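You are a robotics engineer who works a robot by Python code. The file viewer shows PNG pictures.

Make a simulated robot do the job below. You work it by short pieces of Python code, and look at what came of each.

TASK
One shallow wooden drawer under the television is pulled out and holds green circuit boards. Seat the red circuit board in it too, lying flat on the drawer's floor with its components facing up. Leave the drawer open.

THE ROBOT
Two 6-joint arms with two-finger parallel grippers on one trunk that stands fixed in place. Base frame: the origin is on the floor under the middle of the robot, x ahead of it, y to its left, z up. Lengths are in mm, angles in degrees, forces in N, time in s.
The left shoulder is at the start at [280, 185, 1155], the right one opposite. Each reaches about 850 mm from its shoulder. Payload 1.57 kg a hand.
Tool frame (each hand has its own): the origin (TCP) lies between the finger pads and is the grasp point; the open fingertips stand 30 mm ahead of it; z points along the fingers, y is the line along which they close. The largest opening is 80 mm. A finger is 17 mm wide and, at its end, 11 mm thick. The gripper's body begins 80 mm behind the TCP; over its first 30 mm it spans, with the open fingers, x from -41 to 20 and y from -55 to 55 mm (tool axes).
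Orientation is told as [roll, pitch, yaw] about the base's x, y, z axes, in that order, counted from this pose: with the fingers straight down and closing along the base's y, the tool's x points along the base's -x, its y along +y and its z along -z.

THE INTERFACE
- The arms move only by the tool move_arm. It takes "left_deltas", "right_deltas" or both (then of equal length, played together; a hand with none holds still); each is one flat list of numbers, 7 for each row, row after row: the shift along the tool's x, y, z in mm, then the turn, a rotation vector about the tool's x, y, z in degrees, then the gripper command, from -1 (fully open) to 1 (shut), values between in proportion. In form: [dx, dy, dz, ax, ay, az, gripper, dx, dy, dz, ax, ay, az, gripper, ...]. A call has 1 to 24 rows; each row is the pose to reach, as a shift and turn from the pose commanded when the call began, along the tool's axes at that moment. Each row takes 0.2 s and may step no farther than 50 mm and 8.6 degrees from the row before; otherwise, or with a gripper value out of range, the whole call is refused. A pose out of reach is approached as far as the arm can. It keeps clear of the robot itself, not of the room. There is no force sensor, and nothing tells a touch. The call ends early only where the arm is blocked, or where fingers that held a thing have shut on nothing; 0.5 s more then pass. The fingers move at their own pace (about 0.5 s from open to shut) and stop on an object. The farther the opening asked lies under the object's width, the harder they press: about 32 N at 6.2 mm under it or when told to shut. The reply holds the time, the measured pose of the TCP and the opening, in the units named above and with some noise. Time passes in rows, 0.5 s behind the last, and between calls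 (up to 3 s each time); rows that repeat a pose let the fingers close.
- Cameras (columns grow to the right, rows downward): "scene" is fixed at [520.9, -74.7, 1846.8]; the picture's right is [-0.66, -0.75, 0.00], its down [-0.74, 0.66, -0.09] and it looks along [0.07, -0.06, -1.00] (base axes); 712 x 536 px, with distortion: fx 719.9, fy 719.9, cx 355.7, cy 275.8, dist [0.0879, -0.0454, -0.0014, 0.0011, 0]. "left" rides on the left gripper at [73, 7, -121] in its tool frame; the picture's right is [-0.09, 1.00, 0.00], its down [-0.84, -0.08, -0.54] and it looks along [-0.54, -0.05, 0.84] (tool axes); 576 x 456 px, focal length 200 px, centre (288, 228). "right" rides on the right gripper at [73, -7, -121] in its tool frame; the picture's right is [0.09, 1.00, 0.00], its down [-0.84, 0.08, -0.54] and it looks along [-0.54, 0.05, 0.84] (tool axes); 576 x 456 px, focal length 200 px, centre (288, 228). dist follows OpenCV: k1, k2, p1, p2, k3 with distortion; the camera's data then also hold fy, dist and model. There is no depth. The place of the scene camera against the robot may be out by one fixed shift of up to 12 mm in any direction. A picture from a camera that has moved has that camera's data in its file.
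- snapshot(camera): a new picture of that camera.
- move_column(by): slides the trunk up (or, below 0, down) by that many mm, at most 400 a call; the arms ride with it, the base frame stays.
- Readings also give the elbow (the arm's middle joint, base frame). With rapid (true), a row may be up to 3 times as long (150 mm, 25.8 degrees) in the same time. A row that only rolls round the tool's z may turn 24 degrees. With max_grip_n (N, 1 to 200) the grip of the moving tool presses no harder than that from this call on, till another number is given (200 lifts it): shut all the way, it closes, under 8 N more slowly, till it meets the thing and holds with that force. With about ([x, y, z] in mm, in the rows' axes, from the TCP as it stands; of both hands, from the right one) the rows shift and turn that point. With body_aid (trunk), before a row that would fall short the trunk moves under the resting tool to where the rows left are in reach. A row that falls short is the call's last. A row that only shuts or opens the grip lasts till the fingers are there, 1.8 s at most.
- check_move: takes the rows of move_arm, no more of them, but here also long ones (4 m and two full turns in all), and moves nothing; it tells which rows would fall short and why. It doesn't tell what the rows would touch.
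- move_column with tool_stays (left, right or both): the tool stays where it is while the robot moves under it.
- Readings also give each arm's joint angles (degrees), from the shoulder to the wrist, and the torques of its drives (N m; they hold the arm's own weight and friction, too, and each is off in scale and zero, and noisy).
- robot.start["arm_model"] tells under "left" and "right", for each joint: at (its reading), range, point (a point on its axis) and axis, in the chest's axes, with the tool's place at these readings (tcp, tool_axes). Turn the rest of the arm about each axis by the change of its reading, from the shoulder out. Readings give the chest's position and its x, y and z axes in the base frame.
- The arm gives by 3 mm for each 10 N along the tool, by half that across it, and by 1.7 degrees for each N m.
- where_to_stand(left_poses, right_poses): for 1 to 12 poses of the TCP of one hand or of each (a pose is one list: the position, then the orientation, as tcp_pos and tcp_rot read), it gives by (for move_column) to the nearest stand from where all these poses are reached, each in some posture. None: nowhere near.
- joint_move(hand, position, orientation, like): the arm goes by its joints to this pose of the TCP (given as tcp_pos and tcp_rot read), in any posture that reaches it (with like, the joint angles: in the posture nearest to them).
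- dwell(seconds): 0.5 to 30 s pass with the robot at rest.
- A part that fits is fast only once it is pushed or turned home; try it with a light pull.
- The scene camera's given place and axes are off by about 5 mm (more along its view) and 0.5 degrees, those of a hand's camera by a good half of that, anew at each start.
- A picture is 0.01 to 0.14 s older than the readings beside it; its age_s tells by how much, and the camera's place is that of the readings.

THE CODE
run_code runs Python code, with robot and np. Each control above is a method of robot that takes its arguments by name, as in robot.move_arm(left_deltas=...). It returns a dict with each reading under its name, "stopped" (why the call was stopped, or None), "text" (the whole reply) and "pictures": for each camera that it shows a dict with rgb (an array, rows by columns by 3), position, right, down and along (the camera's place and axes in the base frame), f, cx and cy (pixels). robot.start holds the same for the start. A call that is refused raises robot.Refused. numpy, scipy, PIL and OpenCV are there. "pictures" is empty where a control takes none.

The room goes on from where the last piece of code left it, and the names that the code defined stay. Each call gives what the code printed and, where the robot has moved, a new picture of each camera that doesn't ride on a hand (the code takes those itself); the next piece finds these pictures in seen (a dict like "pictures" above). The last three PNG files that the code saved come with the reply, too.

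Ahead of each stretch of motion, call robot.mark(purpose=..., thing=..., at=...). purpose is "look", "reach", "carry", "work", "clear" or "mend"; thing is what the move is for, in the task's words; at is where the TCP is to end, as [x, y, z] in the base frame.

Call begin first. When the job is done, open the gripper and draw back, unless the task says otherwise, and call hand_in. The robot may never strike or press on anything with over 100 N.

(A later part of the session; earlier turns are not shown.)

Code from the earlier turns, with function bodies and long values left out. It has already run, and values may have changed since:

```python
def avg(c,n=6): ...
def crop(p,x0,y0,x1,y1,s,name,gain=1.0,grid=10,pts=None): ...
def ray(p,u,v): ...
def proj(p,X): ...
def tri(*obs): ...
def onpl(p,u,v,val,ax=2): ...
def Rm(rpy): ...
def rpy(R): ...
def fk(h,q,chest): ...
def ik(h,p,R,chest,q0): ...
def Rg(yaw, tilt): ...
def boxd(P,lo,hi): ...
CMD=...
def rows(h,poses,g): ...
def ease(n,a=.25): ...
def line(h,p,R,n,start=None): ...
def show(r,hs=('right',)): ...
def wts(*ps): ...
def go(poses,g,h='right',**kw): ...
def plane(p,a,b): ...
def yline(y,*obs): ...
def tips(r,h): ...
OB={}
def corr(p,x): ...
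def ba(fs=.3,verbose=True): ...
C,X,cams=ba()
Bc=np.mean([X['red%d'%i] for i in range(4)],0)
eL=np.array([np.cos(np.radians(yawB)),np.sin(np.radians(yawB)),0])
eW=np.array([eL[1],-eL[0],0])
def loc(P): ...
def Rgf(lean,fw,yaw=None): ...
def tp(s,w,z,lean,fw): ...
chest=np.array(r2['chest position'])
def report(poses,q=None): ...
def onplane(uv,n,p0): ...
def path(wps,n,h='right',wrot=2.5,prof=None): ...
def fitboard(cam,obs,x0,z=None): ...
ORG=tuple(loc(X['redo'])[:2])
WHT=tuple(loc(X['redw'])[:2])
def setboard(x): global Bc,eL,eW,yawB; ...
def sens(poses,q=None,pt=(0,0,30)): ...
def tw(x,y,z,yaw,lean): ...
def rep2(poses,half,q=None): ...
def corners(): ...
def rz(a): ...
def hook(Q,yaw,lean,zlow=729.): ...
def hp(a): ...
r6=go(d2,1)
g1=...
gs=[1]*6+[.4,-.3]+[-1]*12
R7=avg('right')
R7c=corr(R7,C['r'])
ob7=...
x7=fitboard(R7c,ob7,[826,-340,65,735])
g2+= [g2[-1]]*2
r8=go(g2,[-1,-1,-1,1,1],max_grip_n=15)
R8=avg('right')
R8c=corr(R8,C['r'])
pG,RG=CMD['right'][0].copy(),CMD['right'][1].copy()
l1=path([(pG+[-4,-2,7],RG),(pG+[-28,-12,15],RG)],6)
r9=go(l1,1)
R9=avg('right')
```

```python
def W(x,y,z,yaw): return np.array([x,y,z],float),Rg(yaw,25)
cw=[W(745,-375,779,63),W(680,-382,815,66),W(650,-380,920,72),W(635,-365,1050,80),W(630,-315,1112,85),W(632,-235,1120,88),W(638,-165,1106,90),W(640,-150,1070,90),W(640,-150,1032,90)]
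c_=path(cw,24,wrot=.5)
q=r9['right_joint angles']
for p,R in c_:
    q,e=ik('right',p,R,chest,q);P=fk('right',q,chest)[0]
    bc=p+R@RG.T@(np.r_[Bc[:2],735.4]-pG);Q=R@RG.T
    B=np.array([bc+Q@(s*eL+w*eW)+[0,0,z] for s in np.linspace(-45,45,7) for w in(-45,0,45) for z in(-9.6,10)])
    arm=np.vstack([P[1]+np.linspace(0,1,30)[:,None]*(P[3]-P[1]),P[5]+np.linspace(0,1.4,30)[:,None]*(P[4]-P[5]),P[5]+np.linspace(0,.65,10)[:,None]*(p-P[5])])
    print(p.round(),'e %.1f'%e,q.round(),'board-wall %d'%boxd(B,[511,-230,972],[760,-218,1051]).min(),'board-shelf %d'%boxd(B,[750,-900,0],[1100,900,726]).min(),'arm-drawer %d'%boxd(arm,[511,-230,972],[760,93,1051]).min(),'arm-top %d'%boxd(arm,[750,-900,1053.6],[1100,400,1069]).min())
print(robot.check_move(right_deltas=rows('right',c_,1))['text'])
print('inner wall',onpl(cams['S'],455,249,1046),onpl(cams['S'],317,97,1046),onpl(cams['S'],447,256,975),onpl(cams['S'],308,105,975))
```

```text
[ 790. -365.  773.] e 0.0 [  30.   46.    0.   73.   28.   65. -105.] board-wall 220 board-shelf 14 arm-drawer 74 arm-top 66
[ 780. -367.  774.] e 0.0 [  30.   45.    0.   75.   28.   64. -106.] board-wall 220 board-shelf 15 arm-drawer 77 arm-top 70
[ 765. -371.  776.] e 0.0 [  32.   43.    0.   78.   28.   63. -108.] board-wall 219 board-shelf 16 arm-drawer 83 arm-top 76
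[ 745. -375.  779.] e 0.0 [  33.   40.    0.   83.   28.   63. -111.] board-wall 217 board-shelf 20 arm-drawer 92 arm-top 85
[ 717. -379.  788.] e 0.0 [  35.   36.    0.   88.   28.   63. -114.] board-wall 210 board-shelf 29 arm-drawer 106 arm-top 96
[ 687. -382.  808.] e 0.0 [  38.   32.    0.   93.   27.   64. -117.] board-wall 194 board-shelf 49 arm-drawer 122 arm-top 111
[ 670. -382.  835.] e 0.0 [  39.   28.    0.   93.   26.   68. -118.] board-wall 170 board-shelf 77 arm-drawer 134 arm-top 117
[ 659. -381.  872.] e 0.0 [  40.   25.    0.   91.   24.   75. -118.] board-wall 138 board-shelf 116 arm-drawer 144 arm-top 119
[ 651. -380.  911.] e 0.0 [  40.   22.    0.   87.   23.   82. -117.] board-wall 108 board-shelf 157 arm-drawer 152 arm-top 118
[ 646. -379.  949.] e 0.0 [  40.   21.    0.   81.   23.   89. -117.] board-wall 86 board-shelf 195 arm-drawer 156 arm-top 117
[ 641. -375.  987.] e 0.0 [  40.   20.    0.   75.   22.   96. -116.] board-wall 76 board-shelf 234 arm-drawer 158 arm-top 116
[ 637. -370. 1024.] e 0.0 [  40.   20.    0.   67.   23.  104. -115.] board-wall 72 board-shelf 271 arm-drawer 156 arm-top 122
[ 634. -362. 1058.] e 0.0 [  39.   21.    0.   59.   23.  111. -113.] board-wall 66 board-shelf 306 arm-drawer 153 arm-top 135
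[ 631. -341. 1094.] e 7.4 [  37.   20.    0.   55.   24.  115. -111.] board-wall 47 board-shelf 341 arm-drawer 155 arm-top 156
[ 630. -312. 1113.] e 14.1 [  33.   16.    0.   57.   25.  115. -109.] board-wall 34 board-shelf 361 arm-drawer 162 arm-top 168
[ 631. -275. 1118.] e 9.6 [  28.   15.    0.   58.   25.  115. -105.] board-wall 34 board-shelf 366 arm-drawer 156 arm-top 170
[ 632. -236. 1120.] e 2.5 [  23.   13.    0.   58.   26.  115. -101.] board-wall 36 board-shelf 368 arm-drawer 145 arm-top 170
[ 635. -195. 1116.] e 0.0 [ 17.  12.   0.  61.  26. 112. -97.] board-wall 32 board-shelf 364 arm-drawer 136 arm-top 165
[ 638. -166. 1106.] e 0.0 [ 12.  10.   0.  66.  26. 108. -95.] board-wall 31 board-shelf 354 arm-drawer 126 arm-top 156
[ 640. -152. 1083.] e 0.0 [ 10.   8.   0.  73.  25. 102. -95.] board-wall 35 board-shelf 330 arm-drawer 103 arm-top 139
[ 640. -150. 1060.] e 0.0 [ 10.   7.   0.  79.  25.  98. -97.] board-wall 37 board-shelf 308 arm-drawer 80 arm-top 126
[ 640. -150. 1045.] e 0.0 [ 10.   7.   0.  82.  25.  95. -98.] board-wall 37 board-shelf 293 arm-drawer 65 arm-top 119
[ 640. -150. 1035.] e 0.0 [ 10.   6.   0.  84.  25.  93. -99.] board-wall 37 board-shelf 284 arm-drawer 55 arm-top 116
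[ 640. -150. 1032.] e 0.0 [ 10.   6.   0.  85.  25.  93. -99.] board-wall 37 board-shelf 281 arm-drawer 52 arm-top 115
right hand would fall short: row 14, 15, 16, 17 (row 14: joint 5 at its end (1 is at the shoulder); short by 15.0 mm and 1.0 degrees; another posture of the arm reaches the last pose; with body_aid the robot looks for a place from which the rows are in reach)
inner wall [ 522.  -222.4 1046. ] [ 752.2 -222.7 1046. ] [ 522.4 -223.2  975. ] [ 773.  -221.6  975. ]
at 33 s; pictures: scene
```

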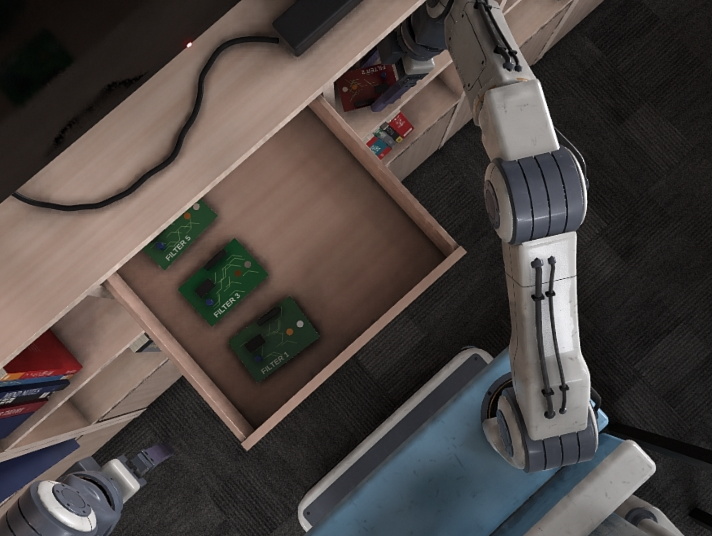

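```python
cw=[W(745,-375,779,62),W(680,-382,815,62),W(645,-378,920,62),W(622,-360,1050,62),W(614,-312,1112,63),W(618,-235,1120,70),W(634,-168,1107,83),W(640,-151,1070,89),W(640,-150,1032,90)]
c_=path(cw,24,wrot=1.5)
q=r9['right_joint angles']
for p,R in c_:
    q,e=ik('right',p,R,chest,q);P=fk('right',q,chest)[0]
    bc=p+R@RG.T@(np.r_[Bc[:2],735.4]-pG);Q=R@RG.T
    B=np.array([bc+Q@(s*eL+w*eW)+[0,0,z] for s in np.linspace(-45,45,7) for w in(-45,0,45) for z in(-9.6,10)])
    arm=np.vstack([P[1]+np.linspace(0,1,30)[:,None]*(P[3]-P[1]),P[5]+np.linspace(0,1.4,30)[:,None]*(P[4]-P[5]),P[5]+np.linspace(0,.65,10)[:,None]*(p-P[5])])
    print(p.round(),'e %.1f'%e,q.round(),'board-wall %d'%boxd(B,[511,-230,972],[760,-218,1051]).min(),'board-shelf %d'%boxd(B,[750,-900,0],[1100,900,726]).min(),'arm-drawer %d'%boxd(arm,[511,-230,972],[760,93,1051]).min(),'arm-top %d'%boxd(arm,[750,-900,1053.6],[1100,400,1069]).min())
print(robot.check_move(right_deltas=rows('right',c_,1))['text'])
```

```text
[ 790. -365.  773.] e 0.0 [  30.   46.    0.   73.   28.   65. -105.] board-wall 220 board-shelf 14 arm-drawer 74 arm-top 66
[ 780. -367.  774.] e 0.0 [  30.   45.    0.   75.   28.   64. -106.] board-wall 220 board-shelf 15 arm-drawer 77 arm-top 70
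[ 765. -371.  776.] e 0.0 [  32.   43.    0.   79.   28.   63. -108.] board-wall 219 board-shelf 16 arm-drawer 83 arm-top 77
[ 744. -375.  779.] e 0.0 [  33.   40.    0.   84.   28.   62. -110.] board-wall 217 board-shelf 20 arm-drawer 93 arm-top 86
[ 717. -379.  789.] e 0.0 [  35.   36.    0.   89.   28.   62. -113.] board-wall 210 board-shelf 30 arm-drawer 107 arm-top 99
[ 686. -382.  808.] e 0.0 [  38.   31.    0.   94.   28.   63. -115.] board-wall 193 board-shelf 49 arm-drawer 125 arm-top 115
[ 669. -382.  835.] e 0.0 [  39.   26.    0.   96.   27.   66. -114.] board-wall 168 board-shelf 77 arm-drawer 139 arm-top 126
[ 656. -380.  872.] e 0.0 [  40.   22.    0.   95.   26.   71. -113.] board-wall 136 board-shelf 116 arm-drawer 152 arm-top 130
[ 647. -378.  911.] e 0.0 [  41.   19.    0.   92.   25.   77. -110.] board-wall 104 board-shelf 156 arm-drawer 163 arm-top 131
[ 639. -376.  948.] e 0.0 [  41.   16.    0.   88.   25.   82. -108.] board-wall 80 board-shelf 194 arm-drawer 171 arm-top 131
[ 632. -372.  986.] e 0.0 [  42.   14.    0.   83.   24.   89. -106.] board-wall 68 board-shelf 233 arm-drawer 171 arm-top 133
[ 626. -366. 1024.] e 0.0 [  42.   13.    0.   78.   24.   95. -103.] board-wall 62 board-shelf 270 arm-drawer 171 arm-top 142
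[ 621. -357. 1058.] e 0.0 [  41.   12.    0.   72.   25.  100. -100.] board-wall 53 board-shelf 305 arm-drawer 175 arm-top 156
[ 616. -336. 1094.] e 0.0 [ 39.  11.   0.  67.  26. 106. -95.] board-wall 34 board-shelf 341 arm-drawer 177 arm-top 177
[ 614. -308. 1113.] e 0.0 [ 36.   9.   0.  66.  26. 108. -91.] board-wall 29 board-shelf 360 arm-drawer 171 arm-top 189
[ 615. -272. 1118.] e 0.0 [ 31.   7.   0.  67.  26. 107. -89.] board-wall 34 board-shelf 366 arm-drawer 156 arm-top 191
[ 618. -233. 1120.] e 0.0 [ 24.   5.   0.  69.  26. 106. -87.] board-wall 36 board-shelf 367 arm-drawer 144 arm-top 188
[ 626. -194. 1116.] e 0.0 [ 18.   6.   0.  69.  26. 106. -87.] board-wall 32 board-shelf 363 arm-drawer 136 arm-top 176
[ 634. -167. 1106.] e 0.0 [ 13.   7.   0.  69.  26. 105. -90.] board-wall 27 board-shelf 353 arm-drawer 126 arm-top 161
[ 639. -153. 1082.] e 0.0 [ 10.   8.   0.  74.  25. 101. -94.] board-wall 32 board-shelf 330 arm-drawer 102 arm-top 140
[ 640. -151. 1061.] e 0.0 [ 10.   7.   0.  79.  25.  98. -96.] board-wall 36 board-shelf 308 arm-drawer 81 arm-top 127
[ 640. -150. 1045.] e 0.0 [ 10.   7.   0.  82.  25.  95. -98.] board-wall 37 board-shelf 293 arm-drawer 65 arm-top 119
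[ 640. -150. 1035.] e 0.0 [ 10.   6.   0.  84.  25.  93. -99.] board-wall 37 board-shelf 284 arm-drawer 55 arm-top 116
[ 640. -150. 1032.] e 0.0 [ 10.   6.   0.  85.  25.  93. -99.] board-wall 37 board-shelf 281 arm-drawer 52 arm-top 115
every row is in reach
at 33 s; pictures: scene
```

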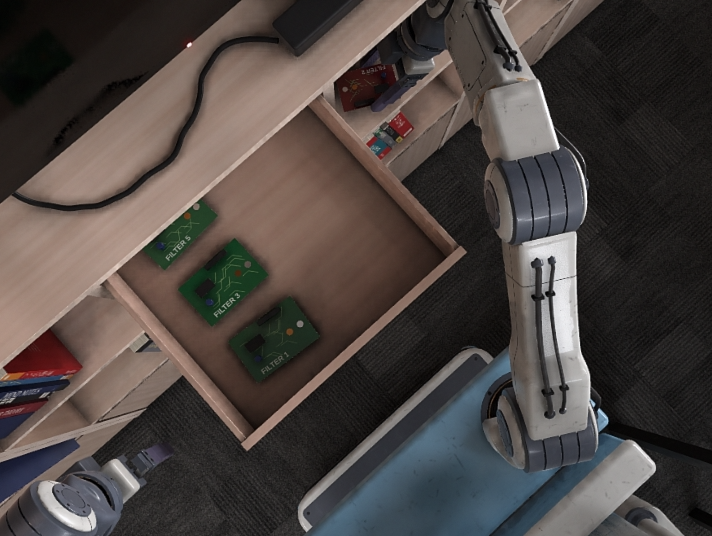

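```python
cw=[W(745,-375,779,62),W(680,-384,815,62),W(645,-386,920,62),W(618,-374,1055,62),W(608,-322,1122,62),W(614,-235,1136,69),W(632,-163,1120,83),W(640,-150,1075,89),W(640,-150,1032,90)]
c_=path(cw,24,wrot=1.5)
t=robot.check_move(right_deltas=rows('right',c_,1))['text'];print(t)
if t.startswith('every row'):
    robot.mark(purpose='carry',thing='red circuit board',at=[640,-150,1032])
    r10=go(c_,1)
    R10=avg('right');R10c=corr(R10,C['r']);S10=avg('scene')
    crop(R10,0,0,576,456,2,'a.png',1.4,grid=50)
    crop(R10,200,150,380,310,7,'b.png',1.6,pts=proj(R10c,[X[n] for n in ('g1a','g1b','g1c','g1d','g3a','g3b','g3c','g3d')]))
```

```text
every row is in reach
t 38.2 stopped None chest [281.0, 0.8, 885.3]
right [640.9, -149.6, 1030.6] [0.3, -24.8, 89.9] 59.3 [9.3, 6.8, 0.0, 84.6, 24.5, 92.8, -99.0] [-0.61, -8.62, -0.09, -4.54, 0.4, -0.02, 0.01] cmd [ 640. -150. 1032.] [  0. -25.  90.]
at 38 s; pictures: scene, a.png, b.png
```

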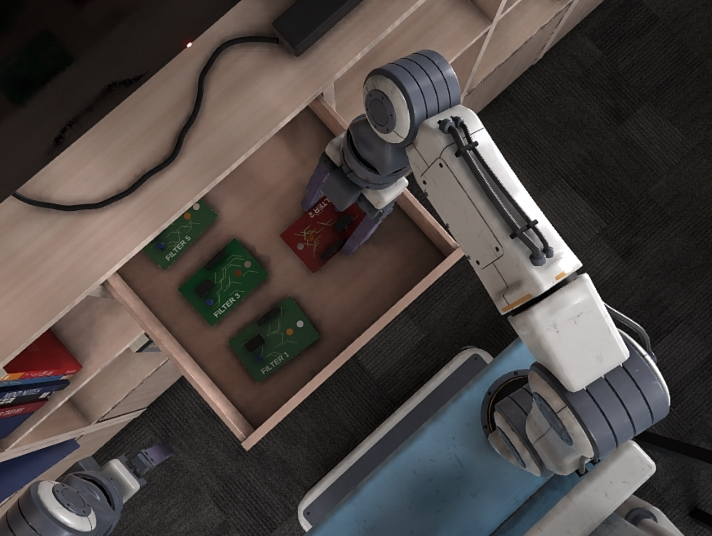

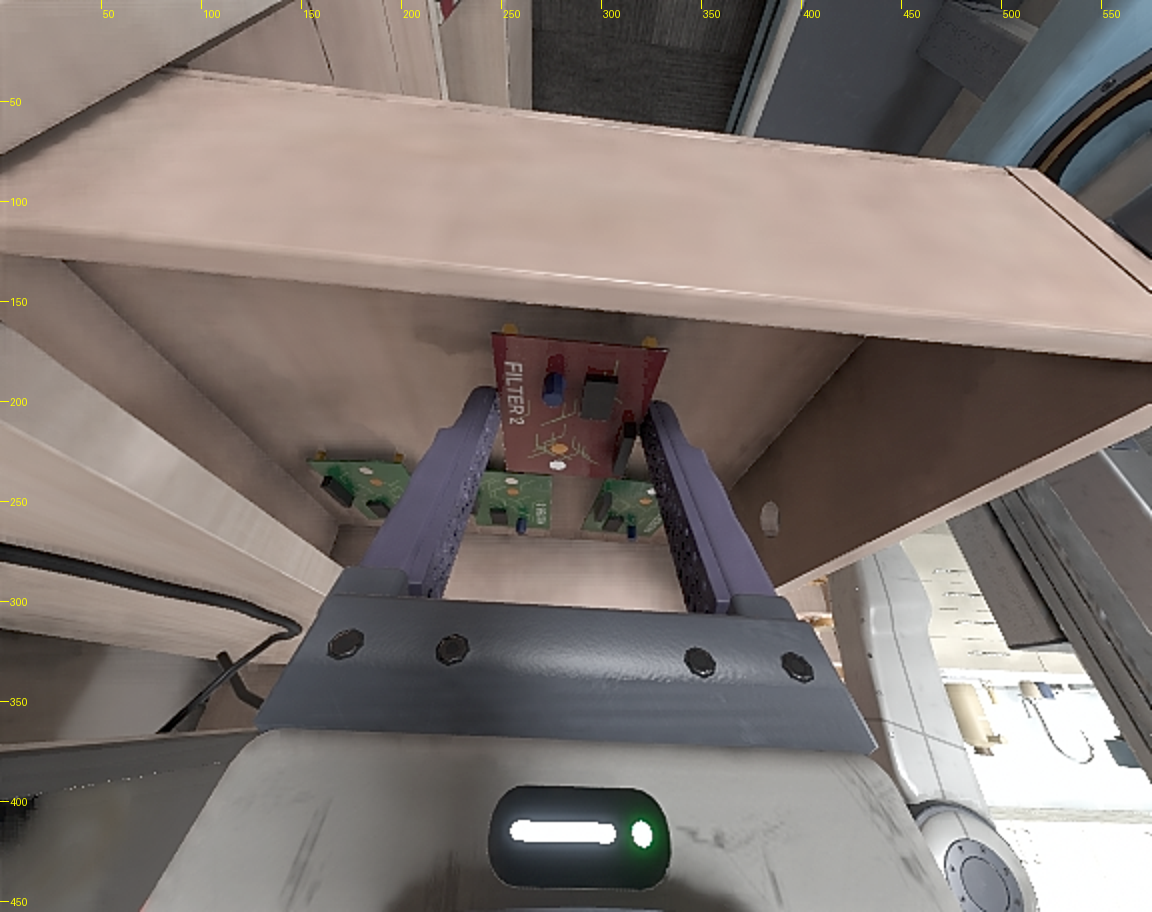

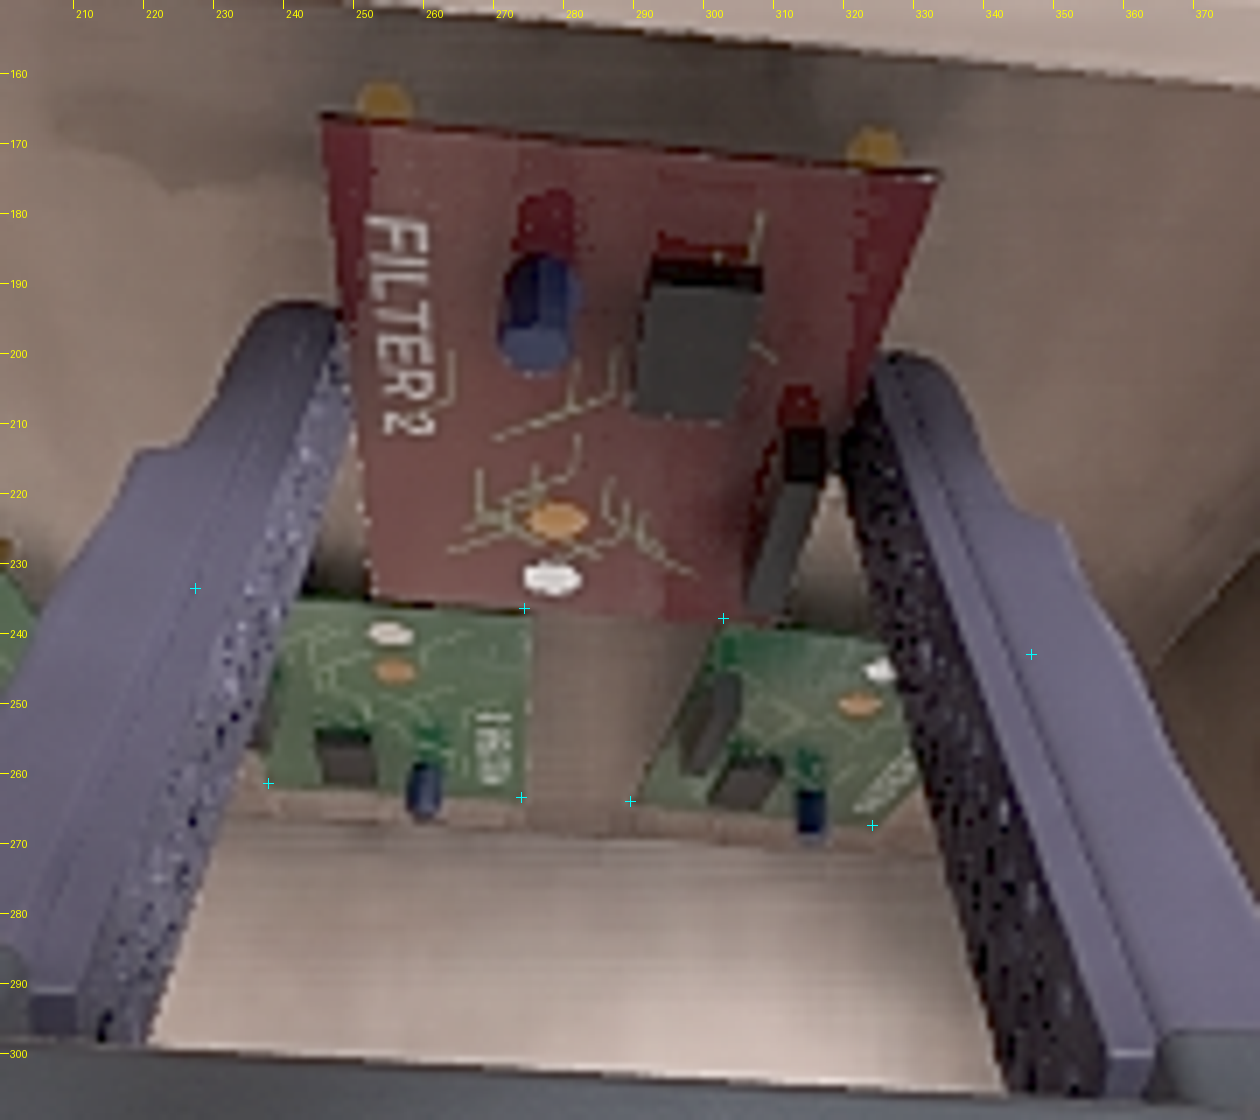

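```python
dn=line('right',*W(640,-150,1008.3,90),7)
robot.mark(purpose='carry',thing='red circuit board',at=[640,-150,1008])
r11=go(dn,1)
R11=avg('right');R11c=corr(R11,C['r'])
crop(R11,140,150,380,310,5,'b.png',1.5,pts=proj(R11c,[X[n] for n in ('g1a','g1b','g1c','g1d','g3a','g3b','g3c','g3d','g5a')]))
ob=[((-45,-30),(334,175)),((-45,30),(245,167)),((45,30),(252.7,234.6)),((45,-30),(310,239)),(ORG,(279,223.7)),(WHT,(278.3,232))]
fitboard(R11c,ob,[640,-135,90,985])
for n,uv in dict(g3a=(275.5,236.8),g3b=(274.8,264),g1d=(303,238.5),g1c=(290.3,264.5)).items(): print(n,onpl(R10c,*uv,X[n][1],1),tri((R10c,*uv),(cams['S'],*OB[n]['S'])))
```

```text
t 39.8 stopped None chest [280.9, 0.8, 885.4]
right [639.6, -150.7, 1010.4] [0.1, -24.9, 90.0] 59.3 [9.4, 6.4, 0.0, 89.3, 24.6, 88.8, -100.9] [0.39, -7.83, -0.13, -3.7, -0.01, 0.13, 0.02] cmd [ 640.  -150.  1008.3] [ -0. -25.  90.]
fit [ 640.7 -133.2   90.1  986.3] [ 0.1  0.2 -0.1 -0.1  0.3  0.2 -0.1 -0.  -0.1 -0.2 -0.1 -0.1]
g3a [647.1 -48.4 984.4] (array([647.7, -48.6, 984.6]), [0.5, 0.5])
g3b [644.8  41.4 985.3] (array([645.2,  40.8, 985.6]), [0.4, 0.4])
g1d [612.  -50.4 985.1] (array([612.4, -50.7, 985.3]), [0.4, 0.4])
g1c [619.2  39.6 985.1] (array([619.7,  39.6, 985.2]), [0.5, 0.5])
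at 40 s; pictures: scene, b.png
```

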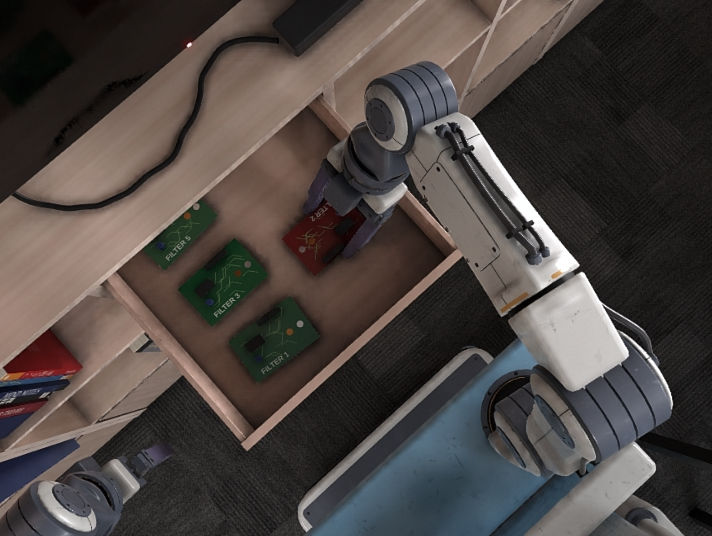

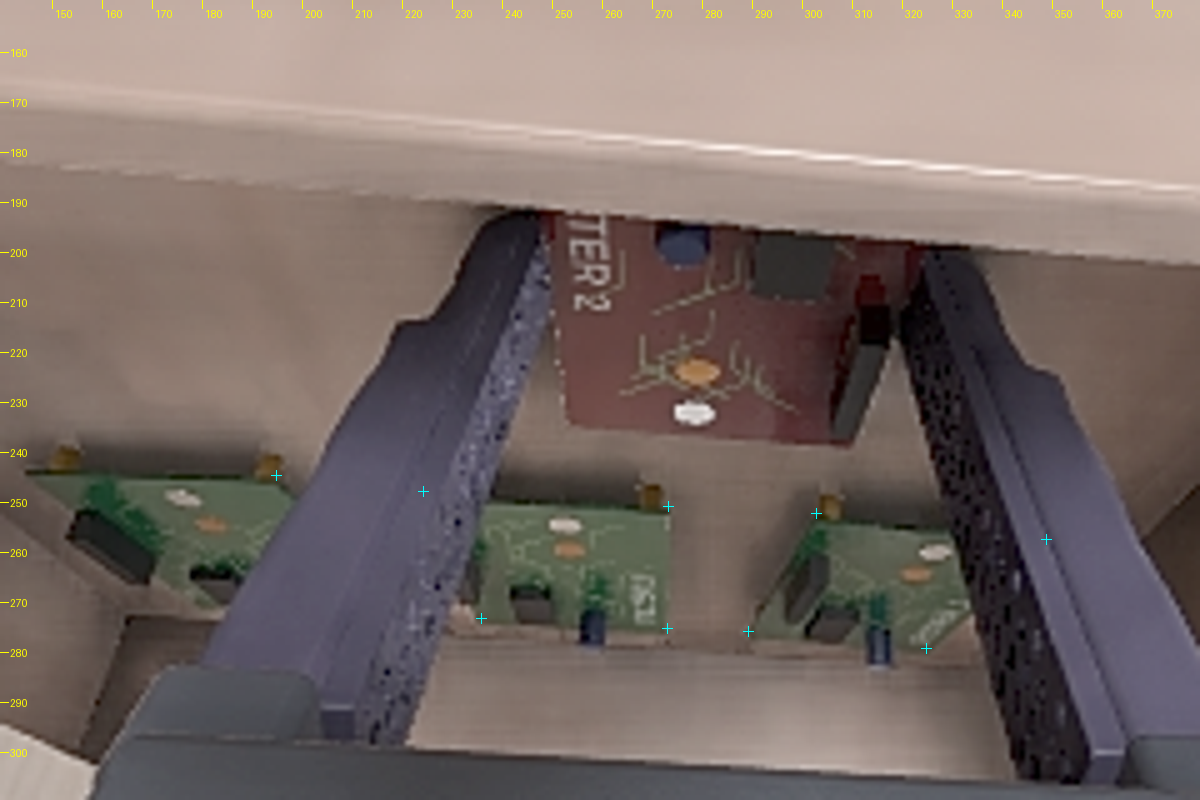

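```python
up_=[tuple(CMD['right'])]*2+path([W(640,-152,1045,90),W(625,-165,1105,85),W(570,-195,1155,72)],10,wrot=1)
t=robot.check_move(right_deltas=rows('right',up_,-1))['text'];print(t)
if t.startswith('every row'):
    robot.mark(purpose='clear',thing='red circuit board',at=[570,-195,1155])
    r12=go(up_,-1)
    R12=avg('right');R12c=corr(R12,C['r']);S12=avg('scene')
    ZT=985.3;setboard([640.7,-133.2,90.1])
    crop(R12,100,60,380,260,4,'a.png',1.4,pts=proj(R12c,corners()))
    crop(S12,80,70,480,460,3,'b.png',1.3,grid=20,pts=[OB[n]['S'] for n in ('g1a','g1b','g1c','g1d','g3a','g3b','g3c','g3d','g5a','dRt','dLt')])
```

```text
every row is in reach
t 42.9 stopped None chest [281.0, 0.8, 885.3]
right [570.1, -194.4, 1156.6] [-0.1, -25.1, 72.0] 79.9 [20.8, -2.0, 0.0, 69.3, 27.1, 111.5, -82.4] [0.17, -6.11, -0.06, -3.97, 0.27, 0.02, -0.06] cmd [ 570. -195. 1155.] [  0. -25.  72.]
at 43 s; pictures: scene, a.png, b.png
```

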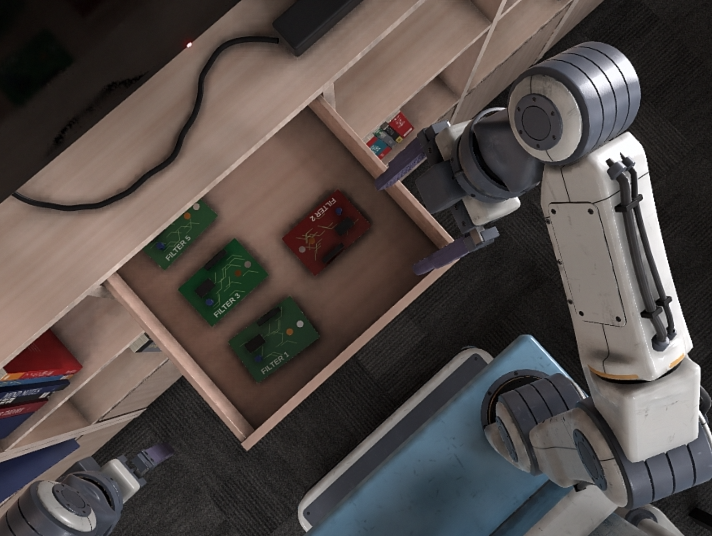

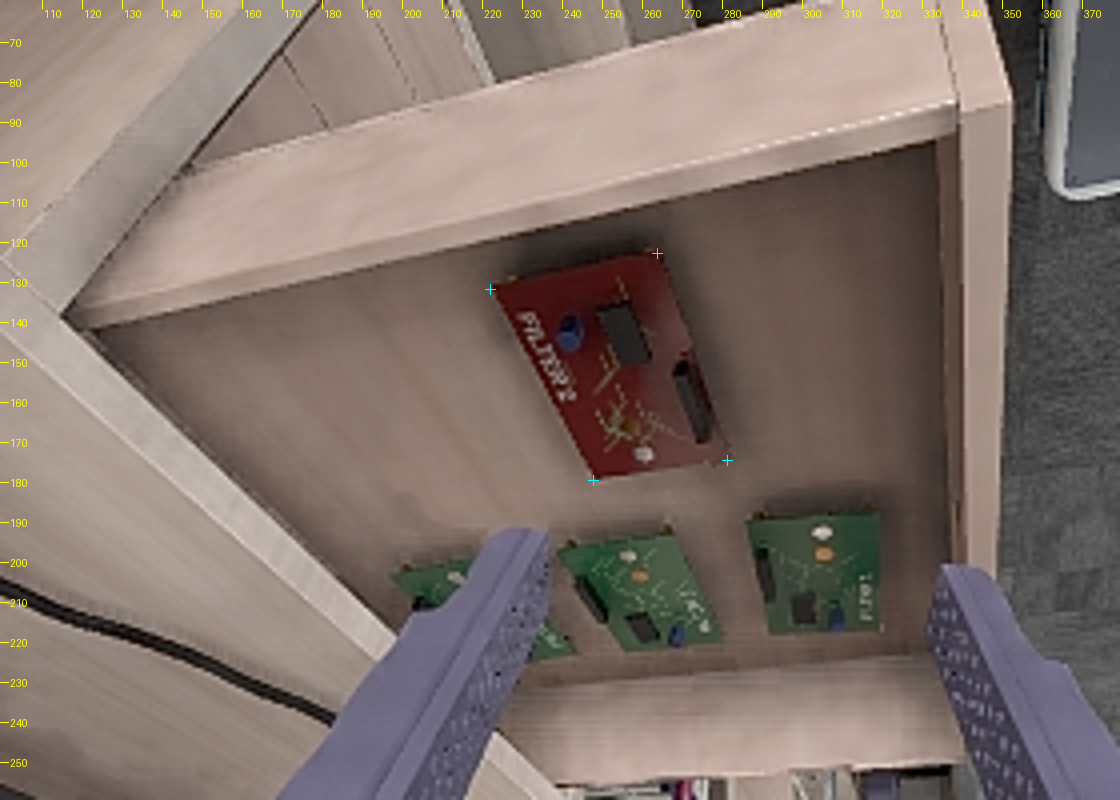

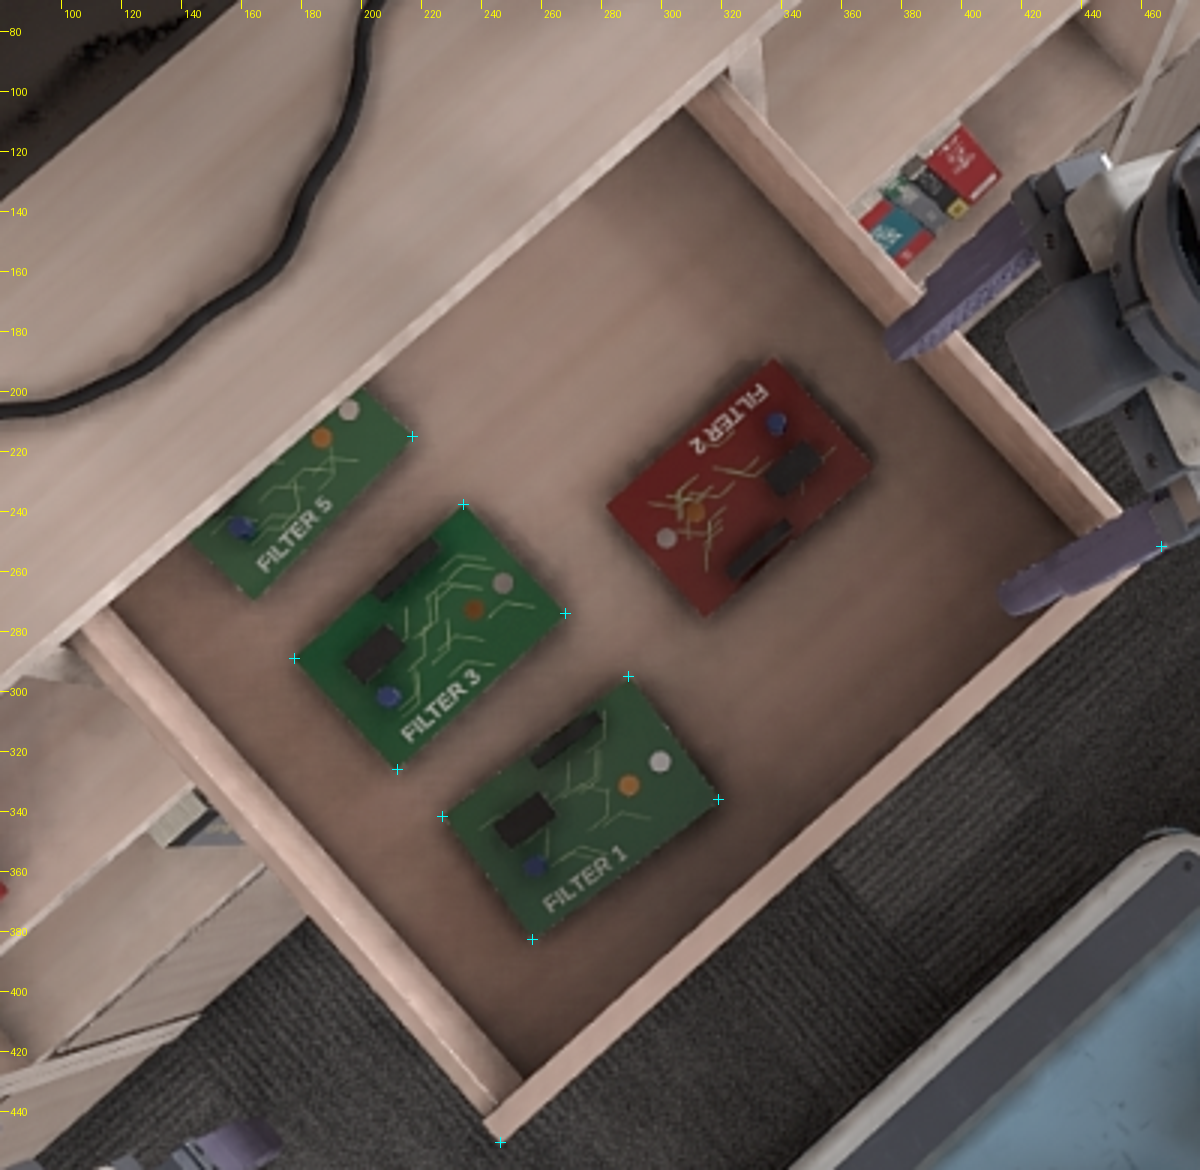

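Request:
hand_in()

```text
Handed in.
```

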